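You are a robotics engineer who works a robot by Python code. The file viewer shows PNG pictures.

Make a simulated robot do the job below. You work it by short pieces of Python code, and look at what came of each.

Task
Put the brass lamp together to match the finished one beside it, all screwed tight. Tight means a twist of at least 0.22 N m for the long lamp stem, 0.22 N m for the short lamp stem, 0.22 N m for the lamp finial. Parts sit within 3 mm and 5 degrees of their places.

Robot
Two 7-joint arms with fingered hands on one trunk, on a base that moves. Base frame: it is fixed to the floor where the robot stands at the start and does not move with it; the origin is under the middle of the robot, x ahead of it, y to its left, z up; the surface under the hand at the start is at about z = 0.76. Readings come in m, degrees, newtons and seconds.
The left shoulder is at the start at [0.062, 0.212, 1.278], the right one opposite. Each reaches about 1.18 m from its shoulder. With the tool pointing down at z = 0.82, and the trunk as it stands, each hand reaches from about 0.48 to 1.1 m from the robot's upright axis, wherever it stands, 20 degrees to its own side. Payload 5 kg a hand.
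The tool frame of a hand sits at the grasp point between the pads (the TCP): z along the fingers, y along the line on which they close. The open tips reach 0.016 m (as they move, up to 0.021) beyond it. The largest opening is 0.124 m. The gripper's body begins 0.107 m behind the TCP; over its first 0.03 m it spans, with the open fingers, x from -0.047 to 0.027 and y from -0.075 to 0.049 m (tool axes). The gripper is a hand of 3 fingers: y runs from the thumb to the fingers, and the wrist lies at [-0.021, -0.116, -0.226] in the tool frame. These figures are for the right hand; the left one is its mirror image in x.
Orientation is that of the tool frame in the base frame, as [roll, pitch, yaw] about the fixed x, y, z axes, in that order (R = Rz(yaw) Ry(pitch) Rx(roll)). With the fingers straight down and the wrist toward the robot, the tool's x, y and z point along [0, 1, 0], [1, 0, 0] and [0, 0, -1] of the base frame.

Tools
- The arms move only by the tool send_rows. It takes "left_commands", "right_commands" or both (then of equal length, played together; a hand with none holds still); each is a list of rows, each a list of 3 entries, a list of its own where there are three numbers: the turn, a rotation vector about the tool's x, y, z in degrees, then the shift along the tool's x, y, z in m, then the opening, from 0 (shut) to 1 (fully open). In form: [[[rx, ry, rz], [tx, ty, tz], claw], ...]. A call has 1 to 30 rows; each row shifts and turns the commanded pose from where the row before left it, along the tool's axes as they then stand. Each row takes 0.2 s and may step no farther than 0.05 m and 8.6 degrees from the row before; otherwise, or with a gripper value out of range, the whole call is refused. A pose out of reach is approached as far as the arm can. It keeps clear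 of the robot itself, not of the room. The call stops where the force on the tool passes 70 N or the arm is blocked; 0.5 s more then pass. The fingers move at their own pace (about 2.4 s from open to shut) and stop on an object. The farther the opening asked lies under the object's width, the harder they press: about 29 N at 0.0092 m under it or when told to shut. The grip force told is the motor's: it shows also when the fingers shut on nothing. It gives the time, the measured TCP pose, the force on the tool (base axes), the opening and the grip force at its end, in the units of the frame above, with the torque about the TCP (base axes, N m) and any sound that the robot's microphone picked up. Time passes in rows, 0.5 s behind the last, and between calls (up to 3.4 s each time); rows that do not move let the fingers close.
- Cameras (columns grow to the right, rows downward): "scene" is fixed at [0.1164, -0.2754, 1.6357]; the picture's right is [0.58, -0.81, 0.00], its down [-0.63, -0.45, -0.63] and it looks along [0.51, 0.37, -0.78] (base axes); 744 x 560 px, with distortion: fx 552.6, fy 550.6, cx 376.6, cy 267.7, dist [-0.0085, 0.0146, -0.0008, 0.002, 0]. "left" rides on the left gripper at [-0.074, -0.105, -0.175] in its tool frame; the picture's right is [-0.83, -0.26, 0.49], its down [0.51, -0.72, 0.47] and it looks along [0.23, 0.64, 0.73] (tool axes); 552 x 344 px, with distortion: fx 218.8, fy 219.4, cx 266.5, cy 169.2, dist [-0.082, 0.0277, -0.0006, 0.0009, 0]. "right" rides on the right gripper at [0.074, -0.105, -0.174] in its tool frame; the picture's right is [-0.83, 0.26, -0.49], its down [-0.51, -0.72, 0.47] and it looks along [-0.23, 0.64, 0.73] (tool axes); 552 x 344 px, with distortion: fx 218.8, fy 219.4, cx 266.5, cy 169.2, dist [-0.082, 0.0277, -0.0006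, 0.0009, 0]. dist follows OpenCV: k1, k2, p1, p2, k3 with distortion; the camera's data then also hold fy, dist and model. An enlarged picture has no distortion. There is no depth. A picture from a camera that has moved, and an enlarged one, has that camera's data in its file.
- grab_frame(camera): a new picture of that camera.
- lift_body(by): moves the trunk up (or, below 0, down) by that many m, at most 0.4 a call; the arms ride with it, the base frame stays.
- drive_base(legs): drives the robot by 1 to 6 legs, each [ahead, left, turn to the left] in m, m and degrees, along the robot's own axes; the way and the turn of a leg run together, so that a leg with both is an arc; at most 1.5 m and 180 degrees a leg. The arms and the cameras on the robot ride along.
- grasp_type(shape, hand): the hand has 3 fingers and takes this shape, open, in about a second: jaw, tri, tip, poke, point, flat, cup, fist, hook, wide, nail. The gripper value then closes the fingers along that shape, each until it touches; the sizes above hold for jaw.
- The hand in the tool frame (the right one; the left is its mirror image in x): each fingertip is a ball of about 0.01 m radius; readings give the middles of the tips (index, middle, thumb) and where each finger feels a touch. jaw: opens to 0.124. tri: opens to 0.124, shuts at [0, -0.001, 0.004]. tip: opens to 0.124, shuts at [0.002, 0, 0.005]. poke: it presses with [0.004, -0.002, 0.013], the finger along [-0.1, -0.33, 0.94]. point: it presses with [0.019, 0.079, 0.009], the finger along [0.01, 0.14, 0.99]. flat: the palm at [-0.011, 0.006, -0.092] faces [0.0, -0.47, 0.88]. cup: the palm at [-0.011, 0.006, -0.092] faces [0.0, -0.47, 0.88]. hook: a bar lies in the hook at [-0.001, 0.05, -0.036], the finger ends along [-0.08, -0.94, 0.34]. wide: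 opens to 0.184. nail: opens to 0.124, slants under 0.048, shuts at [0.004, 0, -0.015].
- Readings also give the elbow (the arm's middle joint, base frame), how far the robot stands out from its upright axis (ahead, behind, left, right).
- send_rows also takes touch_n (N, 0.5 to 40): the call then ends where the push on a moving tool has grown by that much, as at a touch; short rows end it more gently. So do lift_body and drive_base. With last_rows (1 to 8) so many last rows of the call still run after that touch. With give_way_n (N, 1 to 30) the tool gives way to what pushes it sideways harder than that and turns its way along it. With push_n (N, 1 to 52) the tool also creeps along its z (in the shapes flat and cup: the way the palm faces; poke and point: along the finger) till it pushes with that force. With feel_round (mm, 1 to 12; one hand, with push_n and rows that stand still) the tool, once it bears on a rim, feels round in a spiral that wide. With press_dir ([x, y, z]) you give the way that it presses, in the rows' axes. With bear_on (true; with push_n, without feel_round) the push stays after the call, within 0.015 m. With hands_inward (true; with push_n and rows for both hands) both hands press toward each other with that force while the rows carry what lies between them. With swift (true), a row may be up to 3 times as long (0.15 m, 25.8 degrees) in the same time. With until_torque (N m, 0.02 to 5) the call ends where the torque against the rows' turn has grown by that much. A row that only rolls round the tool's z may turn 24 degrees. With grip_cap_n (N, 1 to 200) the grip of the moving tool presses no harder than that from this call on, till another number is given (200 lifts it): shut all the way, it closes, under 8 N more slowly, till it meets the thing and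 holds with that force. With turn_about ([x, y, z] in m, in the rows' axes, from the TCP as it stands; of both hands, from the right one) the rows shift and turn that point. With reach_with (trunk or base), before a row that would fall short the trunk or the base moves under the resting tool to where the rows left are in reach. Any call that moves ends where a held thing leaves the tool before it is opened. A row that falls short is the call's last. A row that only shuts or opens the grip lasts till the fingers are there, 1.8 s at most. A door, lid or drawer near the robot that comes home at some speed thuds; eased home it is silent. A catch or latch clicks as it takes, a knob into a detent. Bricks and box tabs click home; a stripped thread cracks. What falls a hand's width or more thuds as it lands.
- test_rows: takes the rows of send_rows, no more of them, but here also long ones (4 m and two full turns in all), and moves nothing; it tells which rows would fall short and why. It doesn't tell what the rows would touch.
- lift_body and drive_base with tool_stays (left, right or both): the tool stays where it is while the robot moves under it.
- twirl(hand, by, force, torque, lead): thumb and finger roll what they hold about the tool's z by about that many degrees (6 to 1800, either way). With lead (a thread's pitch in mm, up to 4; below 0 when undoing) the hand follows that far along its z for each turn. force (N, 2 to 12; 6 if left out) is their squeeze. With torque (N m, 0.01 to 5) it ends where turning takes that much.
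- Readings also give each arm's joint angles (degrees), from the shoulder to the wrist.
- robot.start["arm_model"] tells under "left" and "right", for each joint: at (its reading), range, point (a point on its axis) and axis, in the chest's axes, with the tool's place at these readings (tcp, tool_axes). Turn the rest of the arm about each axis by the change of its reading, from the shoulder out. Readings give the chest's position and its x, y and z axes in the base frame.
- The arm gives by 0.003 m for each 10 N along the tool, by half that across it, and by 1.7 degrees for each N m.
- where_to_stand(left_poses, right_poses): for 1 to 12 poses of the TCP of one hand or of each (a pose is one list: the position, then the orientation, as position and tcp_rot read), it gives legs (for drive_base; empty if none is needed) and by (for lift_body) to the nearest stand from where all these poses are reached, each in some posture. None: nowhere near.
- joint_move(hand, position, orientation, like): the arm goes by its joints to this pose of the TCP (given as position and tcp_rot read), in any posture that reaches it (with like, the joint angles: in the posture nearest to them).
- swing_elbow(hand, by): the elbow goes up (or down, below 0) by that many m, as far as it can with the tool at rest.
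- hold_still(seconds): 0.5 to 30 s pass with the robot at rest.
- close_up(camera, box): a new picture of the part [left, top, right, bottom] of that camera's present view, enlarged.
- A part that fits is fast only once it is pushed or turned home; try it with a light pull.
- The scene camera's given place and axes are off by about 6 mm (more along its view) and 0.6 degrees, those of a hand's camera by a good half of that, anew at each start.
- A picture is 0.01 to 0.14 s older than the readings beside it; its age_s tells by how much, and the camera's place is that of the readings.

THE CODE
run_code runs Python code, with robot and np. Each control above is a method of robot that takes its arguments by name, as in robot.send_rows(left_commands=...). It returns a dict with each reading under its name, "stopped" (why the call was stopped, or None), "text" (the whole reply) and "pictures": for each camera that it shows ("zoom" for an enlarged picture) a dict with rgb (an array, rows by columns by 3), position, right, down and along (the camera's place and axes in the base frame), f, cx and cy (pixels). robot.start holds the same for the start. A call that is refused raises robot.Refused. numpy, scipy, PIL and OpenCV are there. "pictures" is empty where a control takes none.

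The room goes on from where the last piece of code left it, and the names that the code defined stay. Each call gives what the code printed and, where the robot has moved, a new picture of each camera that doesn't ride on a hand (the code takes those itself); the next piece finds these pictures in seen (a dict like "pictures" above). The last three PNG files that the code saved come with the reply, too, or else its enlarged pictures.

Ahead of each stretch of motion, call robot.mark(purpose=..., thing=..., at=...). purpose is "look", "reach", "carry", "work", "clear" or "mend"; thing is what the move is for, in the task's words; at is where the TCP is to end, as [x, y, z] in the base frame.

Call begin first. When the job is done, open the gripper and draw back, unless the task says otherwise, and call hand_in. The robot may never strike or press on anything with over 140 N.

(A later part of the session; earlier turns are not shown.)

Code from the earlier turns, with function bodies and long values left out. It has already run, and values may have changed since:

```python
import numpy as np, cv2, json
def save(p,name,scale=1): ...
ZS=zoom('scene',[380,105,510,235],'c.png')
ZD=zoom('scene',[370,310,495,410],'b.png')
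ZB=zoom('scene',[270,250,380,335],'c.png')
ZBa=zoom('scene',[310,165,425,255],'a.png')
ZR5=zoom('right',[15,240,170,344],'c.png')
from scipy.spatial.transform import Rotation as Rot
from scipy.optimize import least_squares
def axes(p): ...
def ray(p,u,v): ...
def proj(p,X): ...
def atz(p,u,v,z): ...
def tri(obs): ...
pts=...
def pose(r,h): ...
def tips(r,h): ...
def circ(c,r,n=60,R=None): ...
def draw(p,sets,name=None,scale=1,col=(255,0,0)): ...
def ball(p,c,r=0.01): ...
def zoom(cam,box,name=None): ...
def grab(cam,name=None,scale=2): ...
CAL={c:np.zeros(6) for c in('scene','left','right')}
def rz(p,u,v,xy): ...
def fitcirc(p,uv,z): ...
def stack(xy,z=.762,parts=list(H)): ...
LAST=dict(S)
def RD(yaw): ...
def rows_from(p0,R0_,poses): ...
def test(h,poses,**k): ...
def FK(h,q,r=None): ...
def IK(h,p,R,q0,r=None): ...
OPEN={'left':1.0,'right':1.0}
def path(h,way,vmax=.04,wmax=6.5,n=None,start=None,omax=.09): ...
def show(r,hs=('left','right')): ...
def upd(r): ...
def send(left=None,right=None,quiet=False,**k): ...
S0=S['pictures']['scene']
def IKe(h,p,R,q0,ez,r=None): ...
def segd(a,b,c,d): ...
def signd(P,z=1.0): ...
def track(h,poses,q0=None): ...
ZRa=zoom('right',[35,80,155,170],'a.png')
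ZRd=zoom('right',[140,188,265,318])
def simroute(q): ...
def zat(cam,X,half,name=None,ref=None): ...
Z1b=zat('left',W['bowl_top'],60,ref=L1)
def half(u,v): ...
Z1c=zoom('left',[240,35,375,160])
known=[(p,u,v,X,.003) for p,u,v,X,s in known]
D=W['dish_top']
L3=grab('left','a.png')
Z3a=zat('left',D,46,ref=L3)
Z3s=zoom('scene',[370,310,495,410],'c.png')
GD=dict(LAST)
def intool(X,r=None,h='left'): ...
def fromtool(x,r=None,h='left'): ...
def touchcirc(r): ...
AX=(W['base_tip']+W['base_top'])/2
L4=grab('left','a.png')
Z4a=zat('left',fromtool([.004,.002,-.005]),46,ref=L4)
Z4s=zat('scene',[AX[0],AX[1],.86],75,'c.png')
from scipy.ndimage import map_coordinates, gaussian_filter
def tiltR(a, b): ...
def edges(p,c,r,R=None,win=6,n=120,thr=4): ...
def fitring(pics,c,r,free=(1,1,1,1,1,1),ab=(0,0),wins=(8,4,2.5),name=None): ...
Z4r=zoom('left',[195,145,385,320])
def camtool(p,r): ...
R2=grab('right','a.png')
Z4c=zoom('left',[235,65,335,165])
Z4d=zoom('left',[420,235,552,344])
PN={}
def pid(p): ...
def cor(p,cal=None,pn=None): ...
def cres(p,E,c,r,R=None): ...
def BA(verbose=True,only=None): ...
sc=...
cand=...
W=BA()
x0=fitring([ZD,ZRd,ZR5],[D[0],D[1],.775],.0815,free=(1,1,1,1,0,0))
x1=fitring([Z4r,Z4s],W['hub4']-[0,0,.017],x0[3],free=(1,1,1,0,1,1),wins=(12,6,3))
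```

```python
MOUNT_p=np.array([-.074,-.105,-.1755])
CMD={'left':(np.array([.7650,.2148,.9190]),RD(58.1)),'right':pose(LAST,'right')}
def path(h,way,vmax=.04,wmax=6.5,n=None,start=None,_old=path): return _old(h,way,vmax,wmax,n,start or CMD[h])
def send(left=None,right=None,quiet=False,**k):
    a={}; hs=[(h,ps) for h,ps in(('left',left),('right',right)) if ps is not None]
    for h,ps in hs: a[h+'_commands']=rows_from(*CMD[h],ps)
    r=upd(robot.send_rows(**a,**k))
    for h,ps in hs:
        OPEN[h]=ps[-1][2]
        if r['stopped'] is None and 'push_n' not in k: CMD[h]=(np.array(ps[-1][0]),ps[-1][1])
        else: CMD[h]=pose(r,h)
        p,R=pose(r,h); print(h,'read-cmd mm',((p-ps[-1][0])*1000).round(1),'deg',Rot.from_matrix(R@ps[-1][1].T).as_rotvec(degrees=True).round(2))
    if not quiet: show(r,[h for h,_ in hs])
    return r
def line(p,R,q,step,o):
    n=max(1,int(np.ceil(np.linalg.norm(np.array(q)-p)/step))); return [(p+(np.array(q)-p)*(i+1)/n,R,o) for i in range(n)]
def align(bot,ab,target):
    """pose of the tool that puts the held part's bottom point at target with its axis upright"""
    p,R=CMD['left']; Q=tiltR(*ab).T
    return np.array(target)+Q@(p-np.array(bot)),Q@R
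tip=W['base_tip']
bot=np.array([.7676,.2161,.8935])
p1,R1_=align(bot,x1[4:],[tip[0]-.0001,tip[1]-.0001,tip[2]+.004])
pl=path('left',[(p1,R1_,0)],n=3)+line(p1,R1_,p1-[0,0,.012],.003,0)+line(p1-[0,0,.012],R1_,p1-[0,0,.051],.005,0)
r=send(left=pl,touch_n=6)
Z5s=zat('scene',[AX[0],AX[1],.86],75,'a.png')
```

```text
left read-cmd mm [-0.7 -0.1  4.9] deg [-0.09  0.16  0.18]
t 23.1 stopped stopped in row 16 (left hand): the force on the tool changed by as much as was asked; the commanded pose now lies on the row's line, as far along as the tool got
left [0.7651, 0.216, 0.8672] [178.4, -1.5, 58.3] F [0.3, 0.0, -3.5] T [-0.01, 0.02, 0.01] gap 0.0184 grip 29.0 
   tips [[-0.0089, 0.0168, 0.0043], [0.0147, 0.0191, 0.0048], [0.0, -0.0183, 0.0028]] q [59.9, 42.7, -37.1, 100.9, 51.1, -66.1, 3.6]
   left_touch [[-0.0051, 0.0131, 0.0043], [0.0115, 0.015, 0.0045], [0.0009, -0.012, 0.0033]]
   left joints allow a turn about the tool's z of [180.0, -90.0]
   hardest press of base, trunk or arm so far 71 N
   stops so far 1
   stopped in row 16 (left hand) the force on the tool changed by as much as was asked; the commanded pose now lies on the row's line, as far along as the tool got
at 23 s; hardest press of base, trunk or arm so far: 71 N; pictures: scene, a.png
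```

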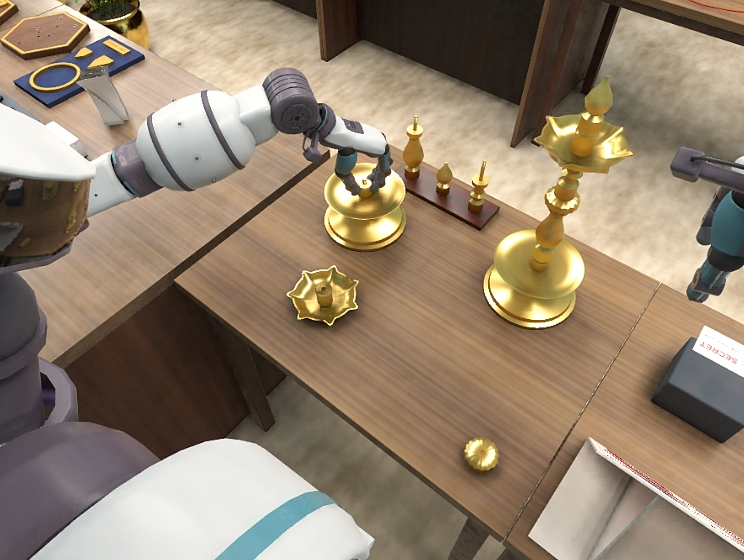

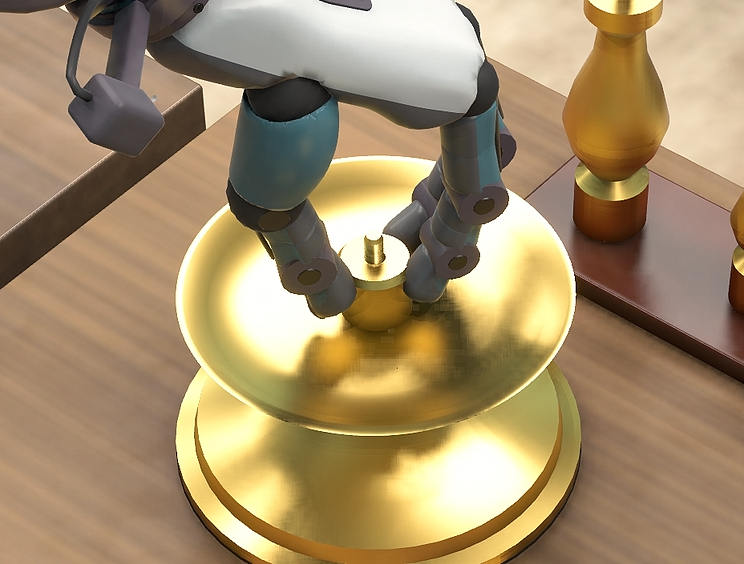

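```python
p,R=CMD['left']; CMD['left']=(np.array([p1[0],p1[1],.8672]),R1_); p,R=CMD['left']
Lg=W['long_top']; Rs=RD(66)
pre=np.array([Lg[0],Lg[1],.968])
robot.mark(purpose='clear',thing='lamp drip dish',at=[float(p[0]),float(p[1]),.91])
r=send(left=[(p,R,.42)],quiet=True)
robot.mark(purpose='reach',thing='long lamp stem',at=[float(Lg[0]),float(Lg[1]),.904])
r=send(left=path('left',[(p+[.003,0,.045],RD(59),.55),([.84,.212,.972],RD(63),.8),(pre,Rs,1.0)]))
r=upd(robot.grasp_type(shape='tip',hand='left')); show(r,['left']); OPEN['left']=1.0
L5=grab('left','a.png'); Z5a=zat('left',Lg,46,ref=L5); save(Z5a,'b.png',2)
Z5s=zoom('scene',[320,60,500,240],'c.png')
```

```text
left read-cmd mm [-0.9  0.1 -0.8] deg [-0.    0.1   0.18]
left read-cmd mm [0.1 1.3 0.4] deg [-0.07  0.58 -0.2 ]
t 26.8 stopped None
left [0.9363, 0.2092, 0.9684] [-179.5, 0.3, 65.8] F [-0.2, 0.2, 0.3] T [-0.01, -0.01, 0.02] gap 0.0988 grip 0.0 
   tips [[-0.0085, 0.0589, 0.0052], [0.0159, 0.0591, 0.0043], [-0.0004, -0.0595, 0.0038]] q [81.1, 28.3, -38.4, 72.1, 50.9, -72.9, -0.7]
   left joints allow a turn about the tool's z of [70.0, -110.0]
   hardest press of base, trunk or arm so far 71 N
   stops so far 1
t 28.0 stopped None
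left [0.936, 0.2095, 0.9681] [-179.8, 0.1, 65.8] F [0.4, -0.4, 0.2] T [0.0, 0.0, 0.04] gap 0.1117 grip 0.0 
   tips [[-0.001, 0.066, 0.0055], [0.013, -0.0043, -0.0534], [0.0003, -0.0728, 0.002]] q [81.0, 28.4, -38.4, 72.3, 50.8, -72.8, -0.6]
   hardest press of base, trunk or arm so far 71 N
   stops so far 1
at 30 s; hardest press of base, trunk or arm so far: 71 N; pictures: scene, a.png, b.png, c.png
```

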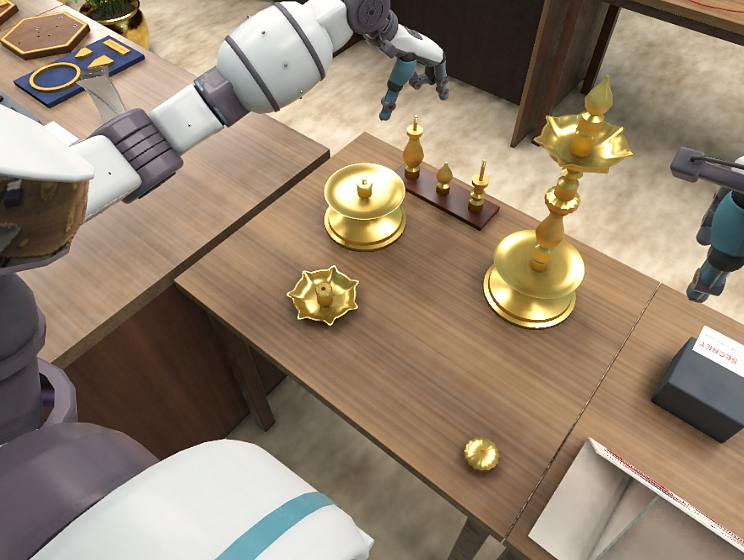

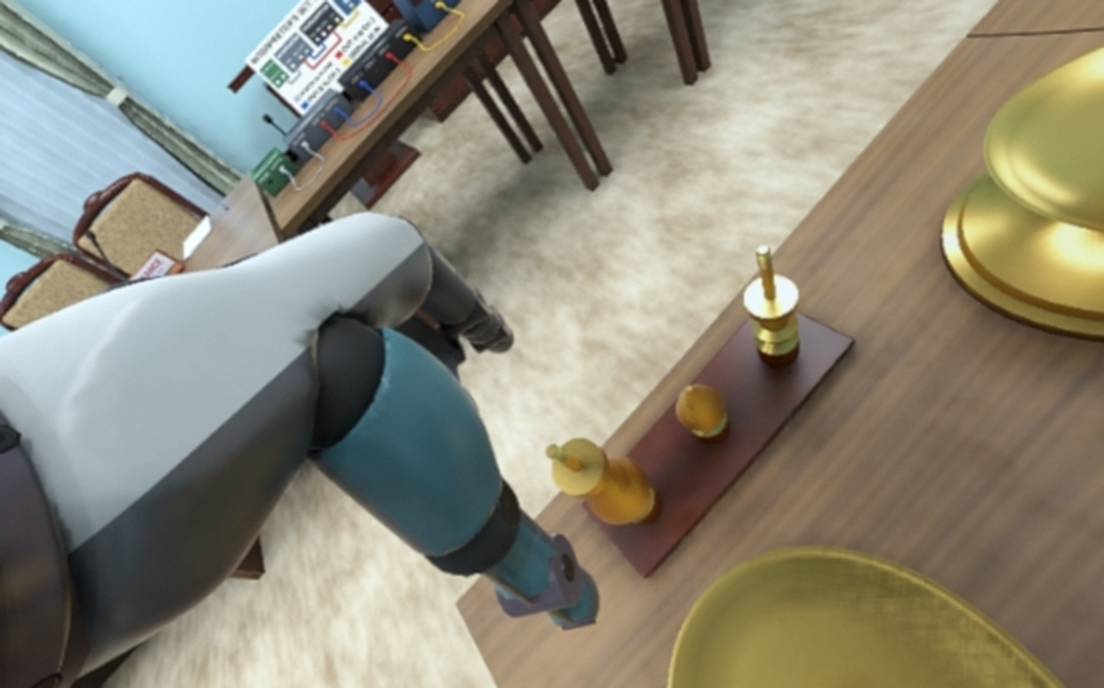

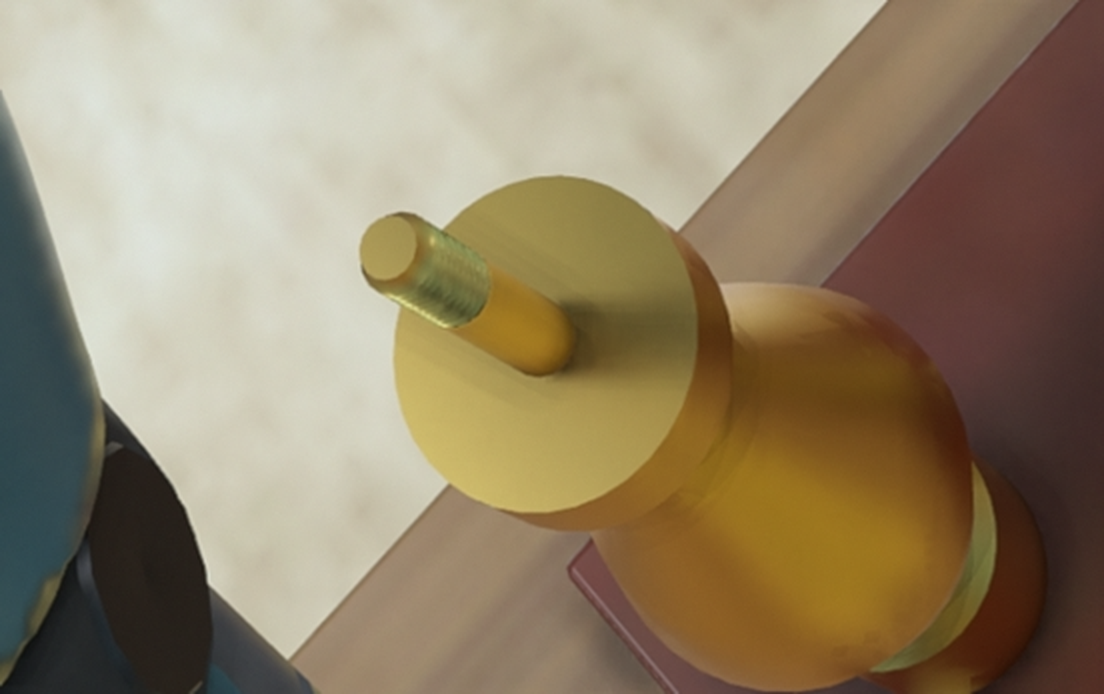

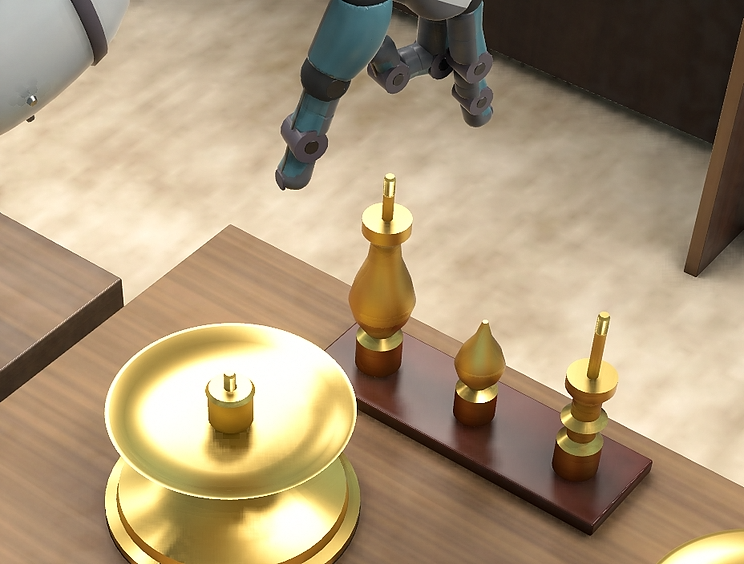

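```python
Z5b=zoom('left',[325,110,440,235]); save(Z5b,'a.png',2)
Z5c=zoom('scene',[335,165,395,210],'b.png')
pts['long_tip'].append((Z5a,*half(388,248))); pts['long_top'].append((Z5a,*half(545,343)))
def camtcp(p):
    q=cor(p,cal={c:np.zeros(6) for c in CAL}); M=axes(q); Rm=np.array([[-0.8298,-0.2614,0.4930],[0,0,0],[0.232,0.642,0.7308]]); Rm[1]=np.cross(Rm[2],Rm[0]); R=M.T@Rm
    return q['position']-R@MOUNT_p
W=BA(only=['long_tip','long_top','base_tip'])
print('cam tcp',camtcp(L5),'read',LAST['left_position'],'cmd',CMD['left'][0])
print('cam tcp4',camtcp(L4))
```

```text
scene [ 4.4 -0.1 -3.1] [-0.59  0.04  0.02]
left [ 2.3 -1.3  3.7] [0.02 0.01 0.31]
right [2.8 1.7 5.6] [-0.06  0.16  0.37]
  pose [ 0.4254 -0.0897  0.962 ] [-0.1  0.  -0. ] [-0.   -0.01  0.  ]
  pose [ 0.4272 -0.0903  1.021 ] [-0.1 -0.2  0. ] [ 0.03 -0.01  0.02]
  pose [0.5369 0.2461 1.1755] [-0.4  0.9  0.1] [-0.09 -0.03  0.03]
  pose [0.5859 0.4071 1.2411] [ 0.3 -0.7  0.4] [ 0.02  0.01 -0.02]
  pose [0.6373 0.2085 1.095 ] [ 0.3 -0.2 -0.5] [0.03 0.02 0.04]
  pose [0.8115 0.184  1.1453] [0.3 0.  0.1] [ 0.01  0.01 -0.01]
  pose [ 0.4374 -0.0553  1.0922] [-0.1  0.2  0.3] [-0.08  0.03 -0.  ]
  pose [ 0.5646 -0.1099  1.2285] [ 0.4  0.1 -0.1] [0.06 0.01 0.08]
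base_tip [0.7711 0.2184 0.8824] [1.4 1.  1.7] [0.2, 0.1, 0.4, 0.6, 0.2]
long_tip [0.938  0.2087 0.9372] [1.6 1.1 1.7] [0.1, 0.4, 0.5, 0.1, 0.3, 0.3]
long_top [0.9376 0.2086 0.9034] [1.6 1.1 1.8] [0.2, 0.2, 0.1, 0.3, 0.3]
cost 31.767127480881218
cam tcp [0.9361 0.2087 0.9686] read [0.936, 0.2095, 0.9681] cmd [0.9362 0.2079 0.968 ]
cam tcp4 [0.7646 0.2153 0.9195]
at 33 s; hardest press of base, trunk or arm so far: 71 N; pictures: a.png, b.png
```

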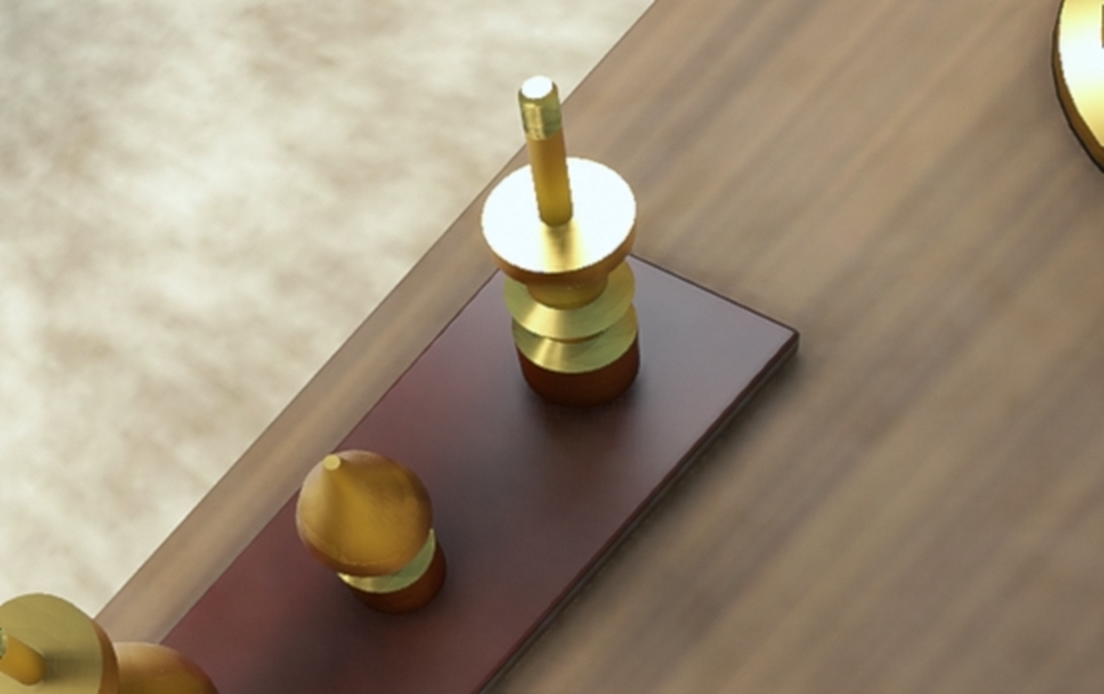

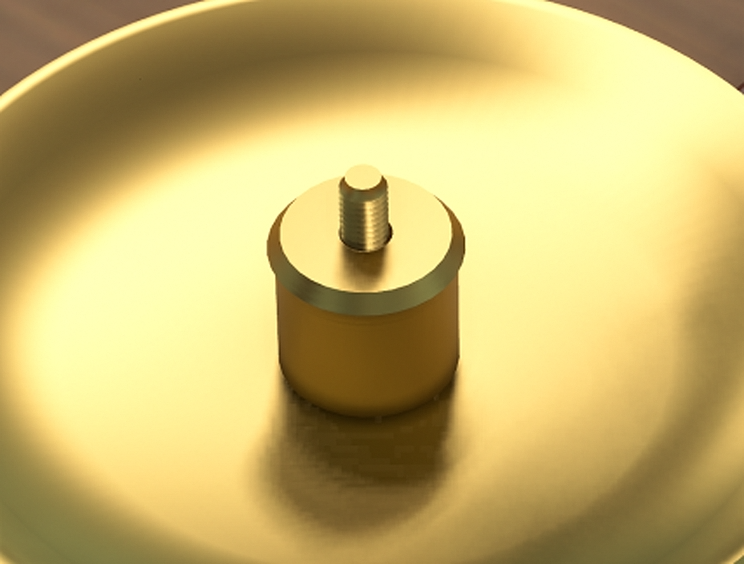

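```python
import inspect
PRI={}
def BA(verbose=True,only=None):
    names=[n for n in pts if len(pts[n])>1]; cams=['scene','left','right']
    ids=sorted({pid(p) for n in names for p,_,_ in pts[n]}-{None})
    X0=[tri([(cor(p),u,v) for p,u,v in pts[n]])[0] for n in names]
    x0=np.concatenate([CAL[c] for c in cams]+X0+[PN.get(i,np.zeros(6)) for i in ids]); k0=18+3*len(names)
    def res(x):
        cal={c:x[6*i:6*i+6] for i,c in enumerate(cams)}; pn={i:x[k0+6*j:k0+6*j+6] for j,i in enumerate(ids)}; r=[]; cache={}; c2={}
        def C(p):
            k=id(p)
            if k not in cache:
                if '_pid' not in p: p['_pid']=pid(p)
                kk=p['_pid']
                if kk not in c2:
                    q=cor(p,cal,pn); c2[kk]=(q['position'],np.array([q['right'],q['down'],q['along']]))
                cache[k]=c2[kk]
            return cache[k]
        def pr(p,X):
            o,M=C(p)
            if 'dist' in p: return proj(cor(p,cal,pn),X)[0],np.linalg.norm(X-o)
            c=M@(X-o); return np.array([c[0]/c[2]*p['f']+p['cx'],c[1]/c[2]*p['f']+p['cy']]),np.sqrt(c@c)
        for i,n in enumerate(names):
            X=x[18+3*i:21+3*i]; loose=3 if n.startswith(('rack','table')) else 1
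            for p,u,v in pts[n]:
                uv,D_=pr(p,X); r+=list((uv-[u,v])/(loose*np.hypot(.8,0.00015*p['f']/D_)))
            if n in PRI: r+=list((X-PRI[n][0])/PRI[n][1])
        for p,u,v,X,sg in known:
            uv,D_=pr(p,X); r+=list((uv-[u,v])/(sg*p['f']/D_))
        for c in cams:
            k=1 if c=='scene' else .55
            r+=list(cal[c]/(k*np.array([.004,.004,.007,.007,.007,.007])))
        for i in ids: r+=list(pn[i]/np.array([.0007]*3+[.002]*3))
        return np.array(r)
    o=least_squares(res,x0,x_scale=1e-3,loss='soft_l1',f_scale=2,max_nfev=10)
    for i,c in enumerate(cams): CAL[c]=o.x[6*i:6*i+6].copy()
    for j,i in enumerate(ids): PN[i]=o.x[k0+6*j:k0+6*j+6].copy()
    cov=np.linalg.inv(o.jac.T@o.jac); sd=np.sqrt(np.diag(cov))
    W={n:o.x[18+3*i:21+3*i] for i,n in enumerate(names)}
    if verbose:
        for i,c in enumerate(cams): print(c,(CAL[c][:3]*1000).round(1),np.degrees(CAL[c][3:]).round(2))
        for i,n in enumerate(names):
            if only is None or n in only: print(n,W[n],(sd[18+3*i:21+3*i]*1000).round(1),tri([(cor(p),u,v) for p,u,v in pts[n]])[1])
        print('cost',o.cost)
    return W
print(camtcp(L3),GD['left_position'])
t3=(camtcp(L3)+GD['left_position'])/2; t4=np.array([.7650,.2148,.919])
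PRI['hub3']=(t3+RD(58)@[.0037,.0024,-.0055],np.array([.0008,.0008,.02])); PRI['hub4']=(t4+RD(58)@[.0037,.0024,-.0045]+[.0004,0,0],np.array([.0008,.0008,.02]))
print(PRI)
pts['short_tip'].append((Z5b,*half(538,86))); pts['short_top'].append((Z5b,*half(557,214))); pts['fin_tip'].append((Z5b,*half(331,462)))
pts['base_tip'].append((Z5c,363,177))
W=BA(only=['long_tip','long_top','base_tip','short_tip','short_top','fin_tip','hub3','hub4','knob_top','bowl_top'])
print(fitring([Z5a,ZS,Z1c],W['long_top'],.0172,free=(1,1,1,1,0,0),wins=(4,3,2)))
print('flange bottom',[rz(Z5a,*half(*q),W['long_top']) for q in[(575,530),(712,268)]])
print('hub top',atz(cor(Z5c),366,234,.872),rz(Z5c,280,234,W['base_tip']),rz(Z5c,452,234,W['base_tip']))
```

```text
[ 0.5541 -0.0828  0.7868] [0.554, -0.0815, 0.7865]
{'hub3': (array([ 0.558 , -0.0803,  0.7921]), array([0.0008, 0.0008, 0.02  ])), 'hub4': (array([0.7694, 0.2167, 0.9235]), array([0.0008, 0.0008, 0.02  ]))}
scene [ 4.2  0.2 -3.2] [-0.58  0.04  0.03]
left [ 2.5 -1.4  3.1] [0.01 0.   0.32]
right [2.8 1.7 5.1] [-0.07  0.15  0.37]
base_tip [0.7705 0.2182 0.8829] [0.9 0.6 1.4] [0.2, 0.1, 0.3, 0.7, 0.3, 0.1]
long_tip [0.9373 0.2085 0.9377] [1.1 0.7 1.5] [0.1, 0.4, 0.5, 0.0, 0.3, 0.3]
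long_top [0.9369 0.2084 0.9039] [1.1 0.7 1.6] [0.2, 0.2, 0.1, 0.3, 0.3]
fin_tip [0.9333 0.1236 0.8589] [1.1 0.7 1.6] [0.2, 0.1, 0.7, 0.5, 0.9, 0.3, 0.1, 0.1]
short_tip [0.9284 0.0387 0.9112] [1.  0.7 1.6] [0.4, 0.3, 0.2, 0.4, 0.1, 0.4, 0.1]
short_top [0.9283 0.0391 0.8596] [1.1 0.7 1.6] [0.2, 0.2, 0.5, 0.4, 0.6, 0.2]
bowl_top [0.555  0.1559 0.8012] [0.8 0.7 1.5] [0.1, 0.1, 0.1]
knob_top [ 0.4624 -0.2356  0.7826] [0.9 0.8 1.9] [0.0, 0.0]
hub4 [0.7695 0.2168 0.9225] [0.7 0.6 1.4] [0.1, 0.1]
hub3 [ 0.5581 -0.0805  0.7913] [0.7 0.6 2. ] [0.0, 0.0]
cost 32.76263535977382
ring c [0.9373 0.2086 0.9042] r 0.0169 tilt deg [0. 0.] n 339 med 0.14
[0.9373 0.2086 0.9042 0.0169 0.     0.    ]
flange bottom [(0.0153, 0.8818), (0.0161, 0.8825)]
hub top [0.7695 0.2171 0.872 ] (0.0137, 0.8712) (0.0142, 0.8704)
at 33 s; hardest press of base, trunk or arm so far: 71 N; pictures: none, as the robot has not moved
```

```python
CMD['left']=(np.array([.9361,.2088,.9683]),RD(65.9))
Lg=np.array([.9372,.2085,.904]); g=np.array([Lg[0],Lg[1],.9033])-Rs@[-.0015,0,0]
pl=[(a,b,.38) for a,b,c in path('left',[(g,Rs,.38)],n=8)]
r=send(left=pl)
L6=grab('left'); Z6a=zat('left',Lg,46,ref=L6); print(camtcp(L6),g, intool(Lg))
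draw(cor(Z6a),[circ(Lg,.017)],'a.png',2)
Z6s=zat('scene',Lg,40,'b.png')
```

```text
left read-cmd mm [-0.8 -1.8 -1.3] deg [ 0.07  0.41 -0.2 ]
t 37.1 stopped None
left [0.937, 0.2081, 0.902] [-179.6, 0.1, 65.8] F [0.8, 0.8, 0.4] T [0.0, 0.02, 0.0] gap 0.0455 grip 0.0 
   tips [[-0.0003, 0.032, 0.0056], [0.0133, -0.0041, -0.0571], [-0.0001, -0.0341, 0.0033]] q [77.9, 27.9, -39.9, 69.6, 50.2, -67.2, -2.0]
   left joints allow a turn about the tool's z of [60.0, -130.0]
   hardest press of base, trunk or arm so far 71 N
   stops so far 1
[0.9371 0.2083 0.9028] [0.9378 0.2099 0.9033] [ 0.0004  0.     -0.002 ]
at 37 s; hardest press of base, trunk or arm so far: 71 N; pictures: scene, a.png, b.png
```

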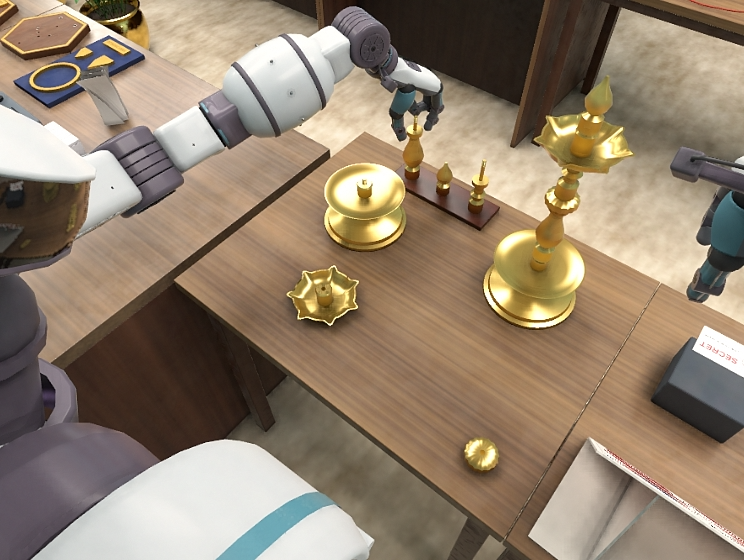

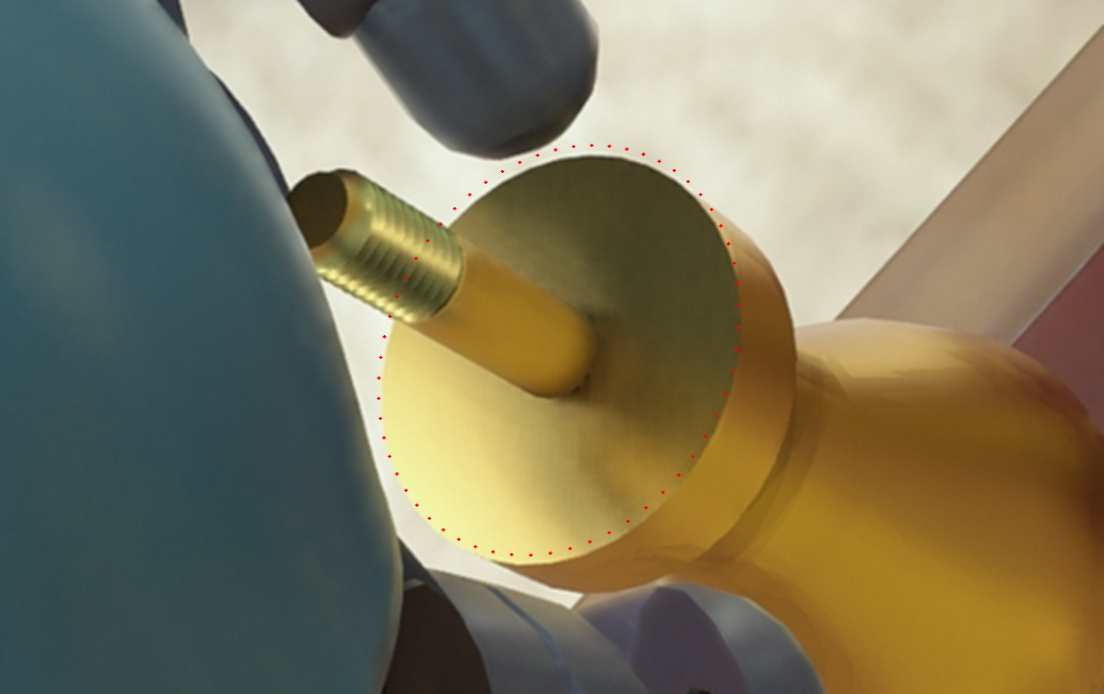

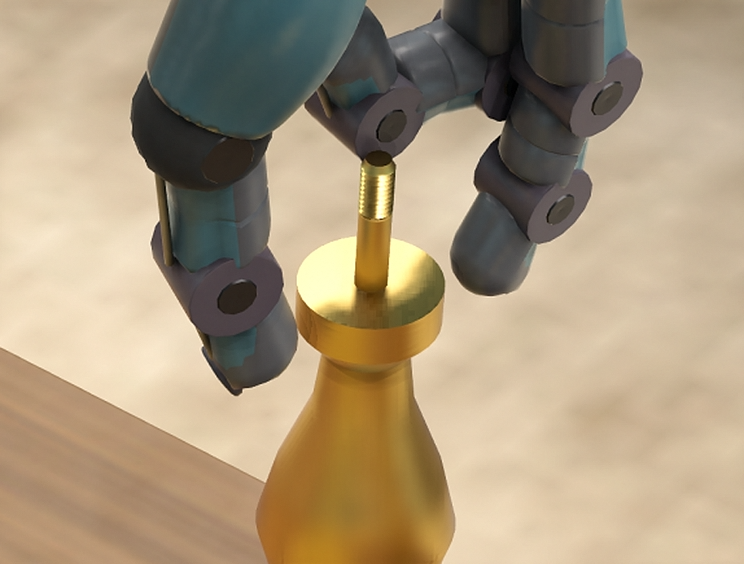

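```python
p,R=CMD['left']
r=send(left=[(p,R,0),(p,R,0),(p,R,0)],grip_cap_n=22)
L7=grab('left'); Z7a=zat('left',Lg,46,ref=L7); draw(cor(Z7a),[circ(Lg,.017)],'a.png',2)
Z7s=zat('scene',Lg-[0,0,.05],60,'b.png')
```

```text
left read-cmd mm [-0.7 -1.8 -1.6] deg [-0.06  0.36 -0.2 ]
t 39.3 stopped None
left [0.9371, 0.2081, 0.9017] [-179.7, 0.2, 65.8] F [0.1, 0.8, 1.1] T [-0.04, -0.06, 0.01] gap 0.0289 grip 22.5 
   tips [[-0.0035, 0.0235, 0.005], [0.013, -0.0048, -0.0678], [0.0002, -0.0232, 0.0031]] q [77.9, 27.9, -39.9, 69.7, 50.1, -67.1, -1.9]
   left_mean force [-0.08, 0.17, 0.26]
   left_touch [[-0.0021, 0.0158, 0.0048], None, [-0.0012, -0.0169, 0.0032]]
   right_mean force [0.1, 0.13, -0.05]
   left joints allow a turn about the tool's z of [60.0, -130.0]
   hardest press of base, trunk or arm so far 71 N
   stops so far 1
at 39 s; hardest press of base, trunk or arm so far: 71 N; pictures: scene, a.png, b.png
```

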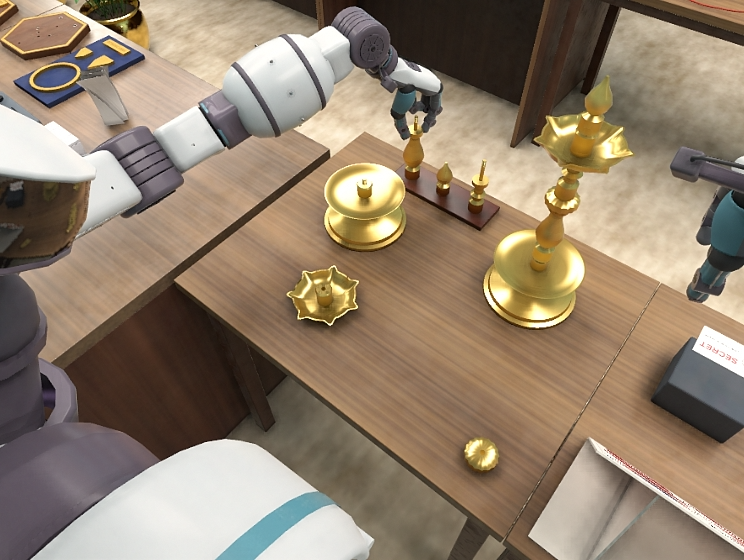

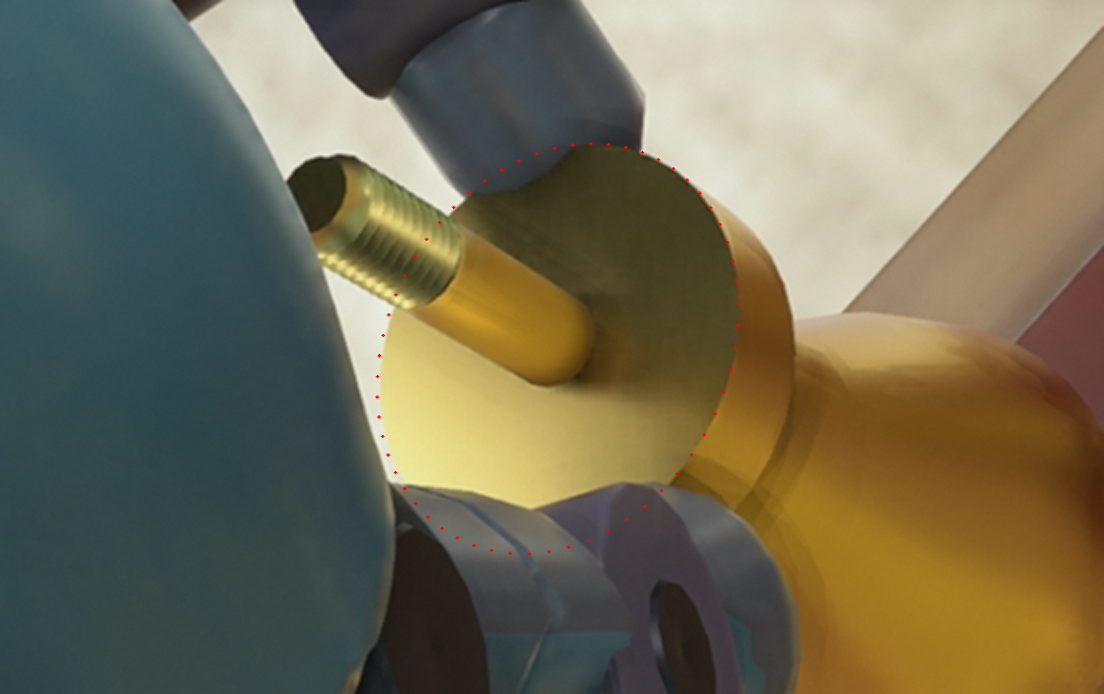

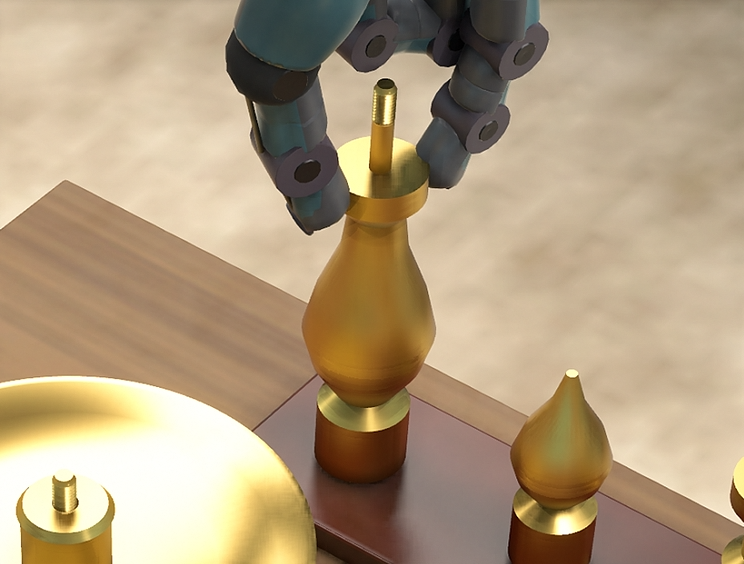

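```python
GL=dict(LAST)
CMD['left']=((camtcp(L7)+np.array(LAST['left_position'])+CMD['left'][0])/3,RD(65.9)); p,R=CMD['left']; print(p,camtcp(L7))
stemT=R.T@(Lg-p); print(stemT)
tip=W['base_tip']; AX=np.array([.7703,.2181])
pre=np.array([AX[0],AX[1],1.028])-Rs@[stemT[0],stemT[1],0]
robot.mark(purpose='carry',thing='long lamp stem',at=[float(pre[0]),float(pre[1]),1.012])
pl=line(p,R,p+[0,0,.012],.006,0)
pl+=path('left',[(p+[0,0,.045],R,0),([.915,.21,1.012],Rs,0),([.84,.214,1.042],Rs,0),(pre+[.012,0,.008],Rs,0),(pre,Rs,0)],vmax=.026,start=pl[-1][:2])
r=send(left=pl+[pl[-1]]*2)
L8=grab('left'); Z8a=zat('left',[AX[0],AX[1],.95],70,ref=L8); save(Z8a,'a.png',2)
Z8s=zat('scene',[AX[0],AX[1],.965],85,'b.png'); Z8t=zat('scene',[AX[0],AX[1],.895],35,'c.png')
```

```text
[0.9373 0.2088 0.9025] [0.9371 0.2083 0.9025]
[-0.0003 -0.     -0.0015]
left read-cmd mm [ 1.7  1.2 -0.4] deg [-0.01  0.22  0.4 ]
t 42.8 stopped None
left [0.7721, 0.2196, 1.0276] [-179.8, 0.1, 66.4] F [-0.5, 0.5, -5.7] T [0.02, -0.02, 0.02] gap 0.0281 grip 22.1 
   tips [[-0.0022, 0.0221, 0.0048], [0.0125, -0.0024, -0.0707], [-0.001, -0.024, 0.003]] q [71.5, 42.1, -33.5, 105.2, 53.7, -83.6, 15.1]
   left_mean force [0.64, 0.01, -5.61]
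   left_touch [[-0.0025, 0.0172, 0.0044], None, [-0.0021, -0.0167, 0.0028]]
   right_mean force [0.39, 0.17, -0.17]
   left joints allow a turn about the tool's z of [190.0, -150.0]
   hardest press of base, trunk or arm so far 71 N
   stops so far 1
at 43 s; hardest press of base, trunk or arm so far: 71 N; pictures: scene, a.png, b.png, c.png
```

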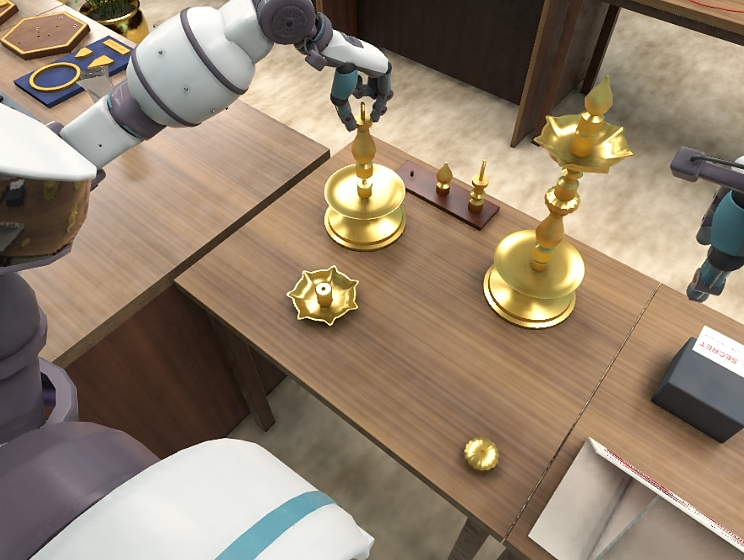

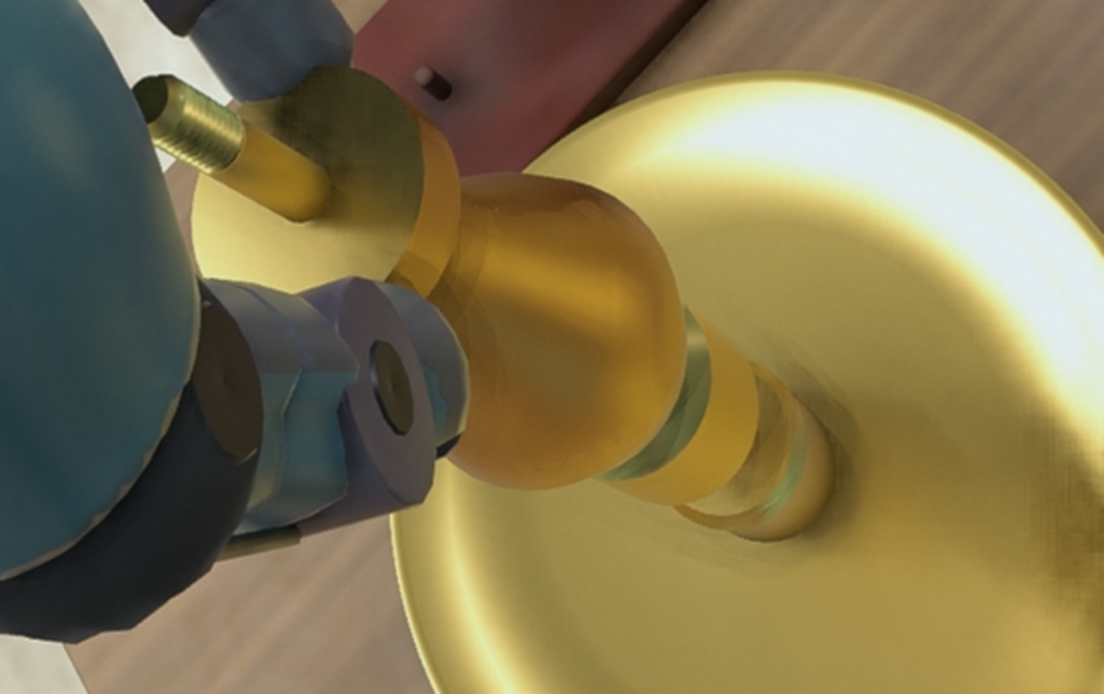

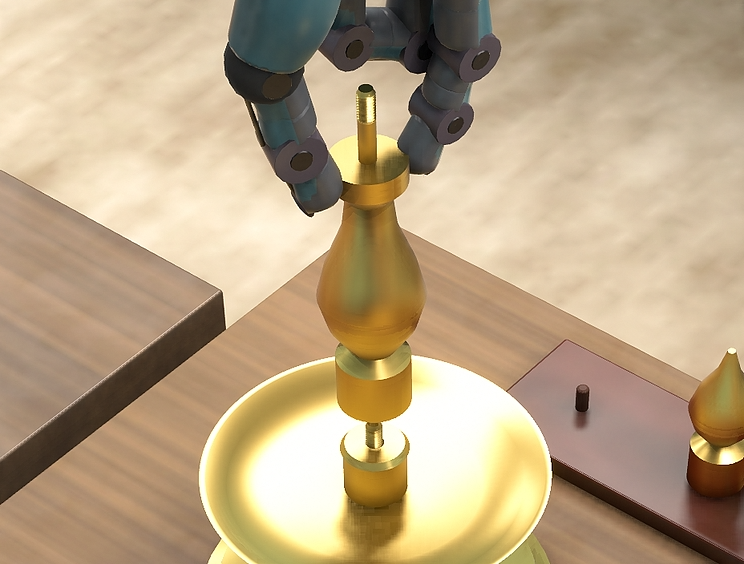

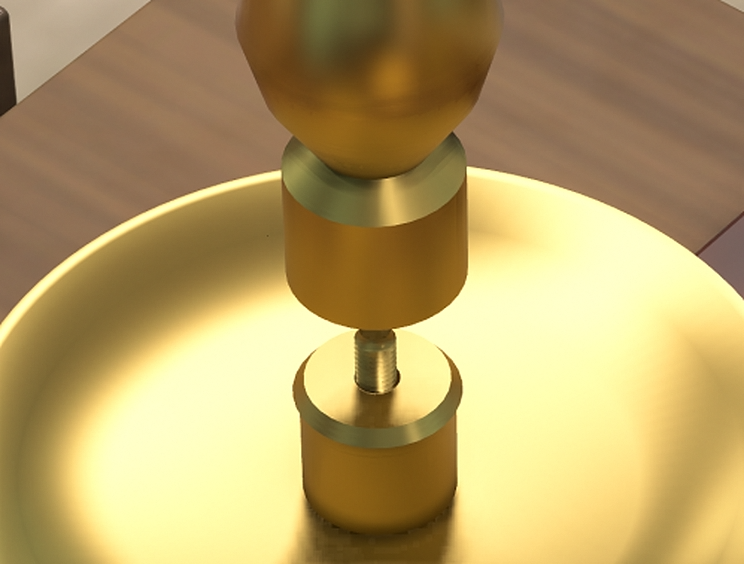

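```python
def fitpts(obs,c,r,free=(1,1,0,0),tag=''):
    x=np.r_[c,r].astype(float); fr=np.array(free,bool)
    def f(y):
        z=x.copy();z[fr]=y; return np.concatenate([cres(p,np.array(E,float),z[:3],z[3]) for p,E in obs])
    o=least_squares(f,x[fr],x_scale=1e-3,loss='soft_l1',f_scale=.2); x[fr]=o.x; print(tag,x,'rms',o.fun.std().round(2),len(o.fun)); return x
def arc(p,c,r,a0,a1,win=4,n=30,R=None,thr=2):
    """edge points on the part of a circle, angles from the direction toward the camera"""
    q=cor(p); t=q['position']-c; b=np.degrees(np.arctan2(t[1],t[0])); im=p.get('_g')
    if im is None: im=p['_g']=gaussian_filter(np.asarray(p['rgb']).astype(float),(0.8,0.8,0))
    a=np.radians(b+np.linspace(a0,a1,n)); P=lambda a:np.array(c)+r*np.c_[np.cos(a),np.sin(a),0*a]
    U=proj(q,P(a)); T=proj(q,P(a+.01))-U; N=np.c_[T[:,1],-T[:,0]]; N/=np.linalg.norm(N,axis=1)[:,None]
    s=np.arange(-win,win+.01,.25); out=[]
    for u,nn in zip(U,N):
        X=u+s[:,None]*nn
        if X.min()<2 or X[:,0].max()>im.shape[1]-3 or X[:,1].max()>im.shape[0]-3: continue
        v=np.stack([map_coordinates(im[...,k],[X[:,1],X[:,0]],order=1) for k in range(3)],1)
        g=gaussian_filter(np.linalg.norm(np.gradient(v,.25,axis=0),axis=1),1.5); i=g.argmax()
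        if g[i]>thr and 1<i<len(s)-2: out.append(X[i])
    return np.array(out)
def fitarc(pics,c,r,a0=-80,a1=80,free=(1,1,0,0),wins=(8,4,2.5),tag=''):
    x=np.r_[c,r].astype(float); fr=np.array(free,bool)
    for w in wins:
        obs=[(p,arc(p,x[:3],x[3],a0,a1,w)) for p in pics]; obs=[o for o in obs if len(o[1])]
        def f(y):
            z=x.copy();z[fr]=y; return np.concatenate([cres(p,E,z[:3],z[3]) for p,E in obs])
        o=least_squares(f,x[fr],x_scale=1e-3,loss='cauchy',f_scale=.2); x[fr]=o.x
    print(tag,x,'med',np.median(abs(o.fun)).round(2),len(o.fun)); return x
b0=fitarc([ZS],[Lg[0],Lg[1],.773],.0168,free=(0,0,1,1),tag='rack bottom')
s0=fitarc([ZS],[Lg[0],Lg[1],.799],.0168,free=(0,0,1,1),wins=(5,3),tag='rack shoulder')
top=fitarc([Z8s,Z8a],[.7712,.2186,1.029],.0169,-120,120,free=(1,1,1,0),tag='top both')
top=fitarc([Z8s],[.7712,.2186,1.029],.0169,-120,120,tag='top scene'); fitarc([Z8a],[.7712,.2186,1.029],.0169,-120,120,tag='top left')
zb=1.029-(.904-b0[2])
bs=fitarc([Z8t],[AX[0],AX[1],zb],b0[3],tag='bottom scene'); bl=fitarc([Z8a],[AX[0],AX[1],zb],b0[3],tag='bottom left')
hs=fitarc([Z8t],[AX[0],AX[1],.871],.0138,-110,110,free=(1,1,0,1),wins=(5,3),tag='hub scene')
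rs=fitring([Z8s],[AX[0],AX[1],.853],.0822,free=(1,1,1,0,0,0)); rl=fitring([Z8a],[AX[0],AX[1],rs[2]],.0822,free=(1,1,0,0,0,0))
draw(cor(Z8a),[circ(bl[:3],bl[3]),circ(rl[:3],rl[3],120),circ(top[:3],top[3])],'a.png',2); draw(cor(Z8t),[circ(bs[:3],bs[3]),circ(hs[:3],hs[3]),W['base_tip']],'b.png')
print(camtcp(L8))
```

```text
rack bottom [0.9372 0.2085 0.7724 0.0161] med 0.21 16
rack shoulder [0.9372 0.2085 0.8003 0.0168] med 0.03 29
top both [0.769  0.2174 1.0291 0.0169] med 0.11 35
top scene [0.7691 0.2174 1.029  0.0169] med 0.01 20
top left [0.7684 0.2179 1.029  0.0169] med 0.09 25
bottom scene [0.7712 0.2183 0.8974 0.0161] med 0.07 23
bottom left [0.7694 0.2171 0.8974 0.0161] med 0.1 28
hub scene [0.7708 0.2183 0.871  0.014 ] med 0.02 28
ring c [0.7713 0.2187 0.8526] r 0.0822 tilt deg [0. 0.] n 83 med 0.08
ring c [0.7692 0.2196 0.8526] r 0.0822 tilt deg [0. 0.] n 31 med 0.13
[0.7698 0.2182 1.0262]
at 43 s; hardest press of base, trunk or arm so far: 71 N; pictures: a.png, b.png
```

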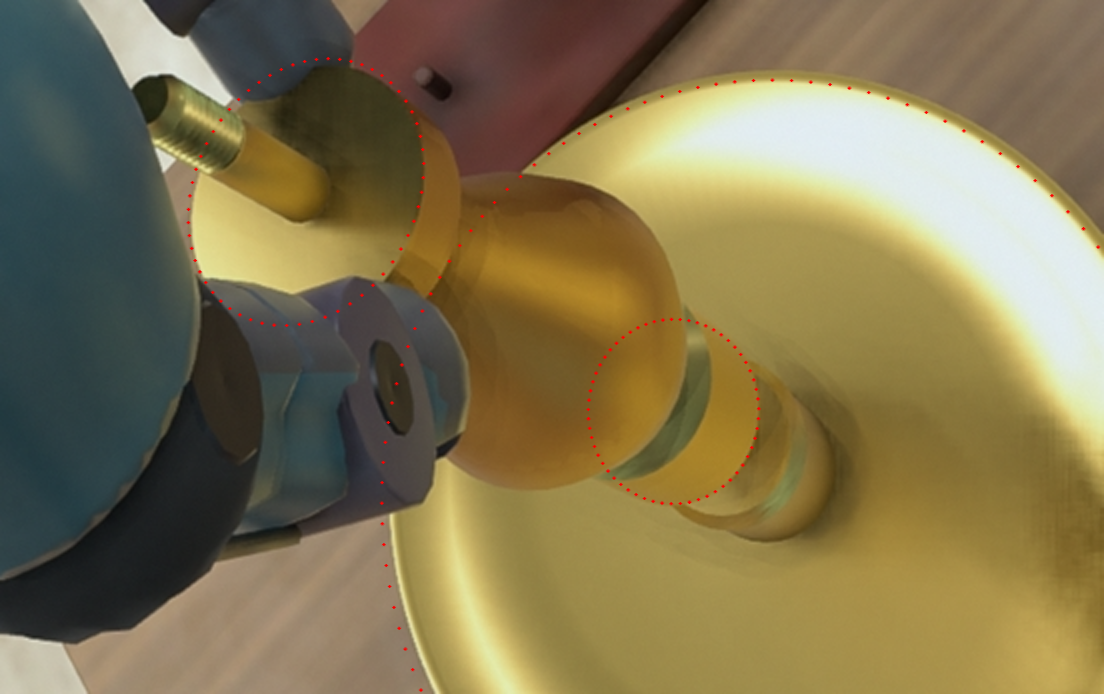

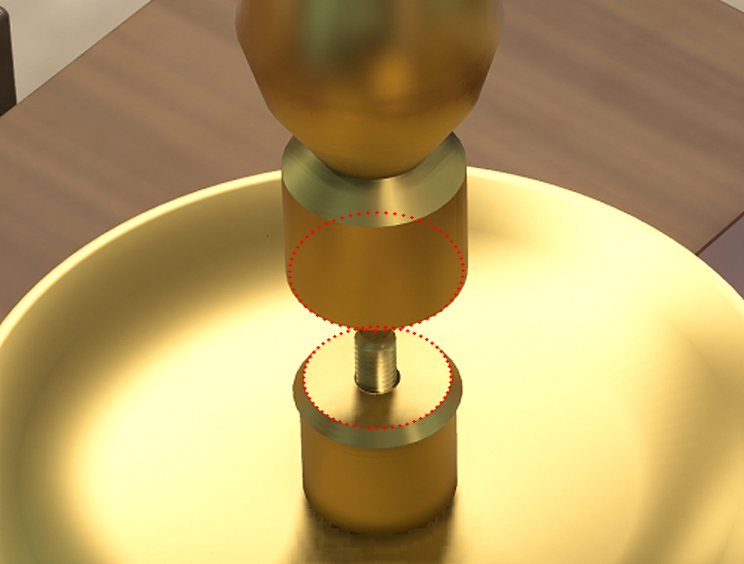

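```python
Z8b=zat('left',[AX[0],AX[1],.885],30,ref=L8)
hs2=fitarc([Z8t],[.7708,.2183,.869],.0158,-80,80,free=(0,0,1,1),wins=(4,2.5),tag='hub chamfer scene')
hs3=fitarc([Z8t],[.7708,.2183,.845],.015,-70,70,free=(0,0,1,1),wins=(6,3),tag='hub foot scene')
h2=fitarc([Z8b],hs2[:3],hs2[3],-85,85,wins=(5,3),tag='hub chamfer left'); h3=fitarc([Z8b],hs3[:3],hs3[3],-75,75,wins=(5,3),tag='hub foot left')
bl=fitarc([Z8b],[.77,.2175,.8961],.0168,-80,80,free=(1,1,0,1),wins=(8,4,3),tag='bottom left')
bs=fitarc([Z8t],[.772,.219,.8961],.0168,-80,80,free=(1,1,0,1),wins=(8,4,3),tag='bottom scene')
ss=fitarc([Z8t],[.772,.219,.8961+.028],.0168,-80,80,free=(1,1,0,1),wins=(8,4,3),tag='shoulder scene')
sl=fitarc([Z8b],[.77,.2175,.8961+.028],.0168,-60,60,free=(1,1,0,0),wins=(8,4,3),tag='shoulder left')
draw(cor(Z8b),[circ(x[:3],x[3],40) for x in (h2,h3,bl,sl)],'a.png',2)
draw(cor(Z8t),[circ(x[:3],x[3],40) for x in (hs2,hs3,bs,ss)],'b.png',1.5)
```

```text
hub chamfer scene [0.7708 0.2183 0.8679 0.0162] med 0.02 29
hub foot scene [0.7708 0.2183 0.8448 0.0154] med 0.18 17
hub chamfer left [0.7713 0.2188 0.8679 0.0162] med 0.12 6
hub foot left [0.77   0.2174 0.8448 0.0154] med 0.13 27
bottom left [0.7706 0.2173 0.8961 0.0169] med 0.03 30
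bottom scene [0.7731 0.2196 0.8961 0.017 ] med 0.01 30
shoulder scene [0.7704 0.2177 0.9241 0.017 ] med 0.01 29
shoulder left [0.7694 0.2172 0.9241 0.0168] med 0.03 30
at 43 s; hardest press of base, trunk or arm so far: 71 N; pictures: a.png, b.png
```

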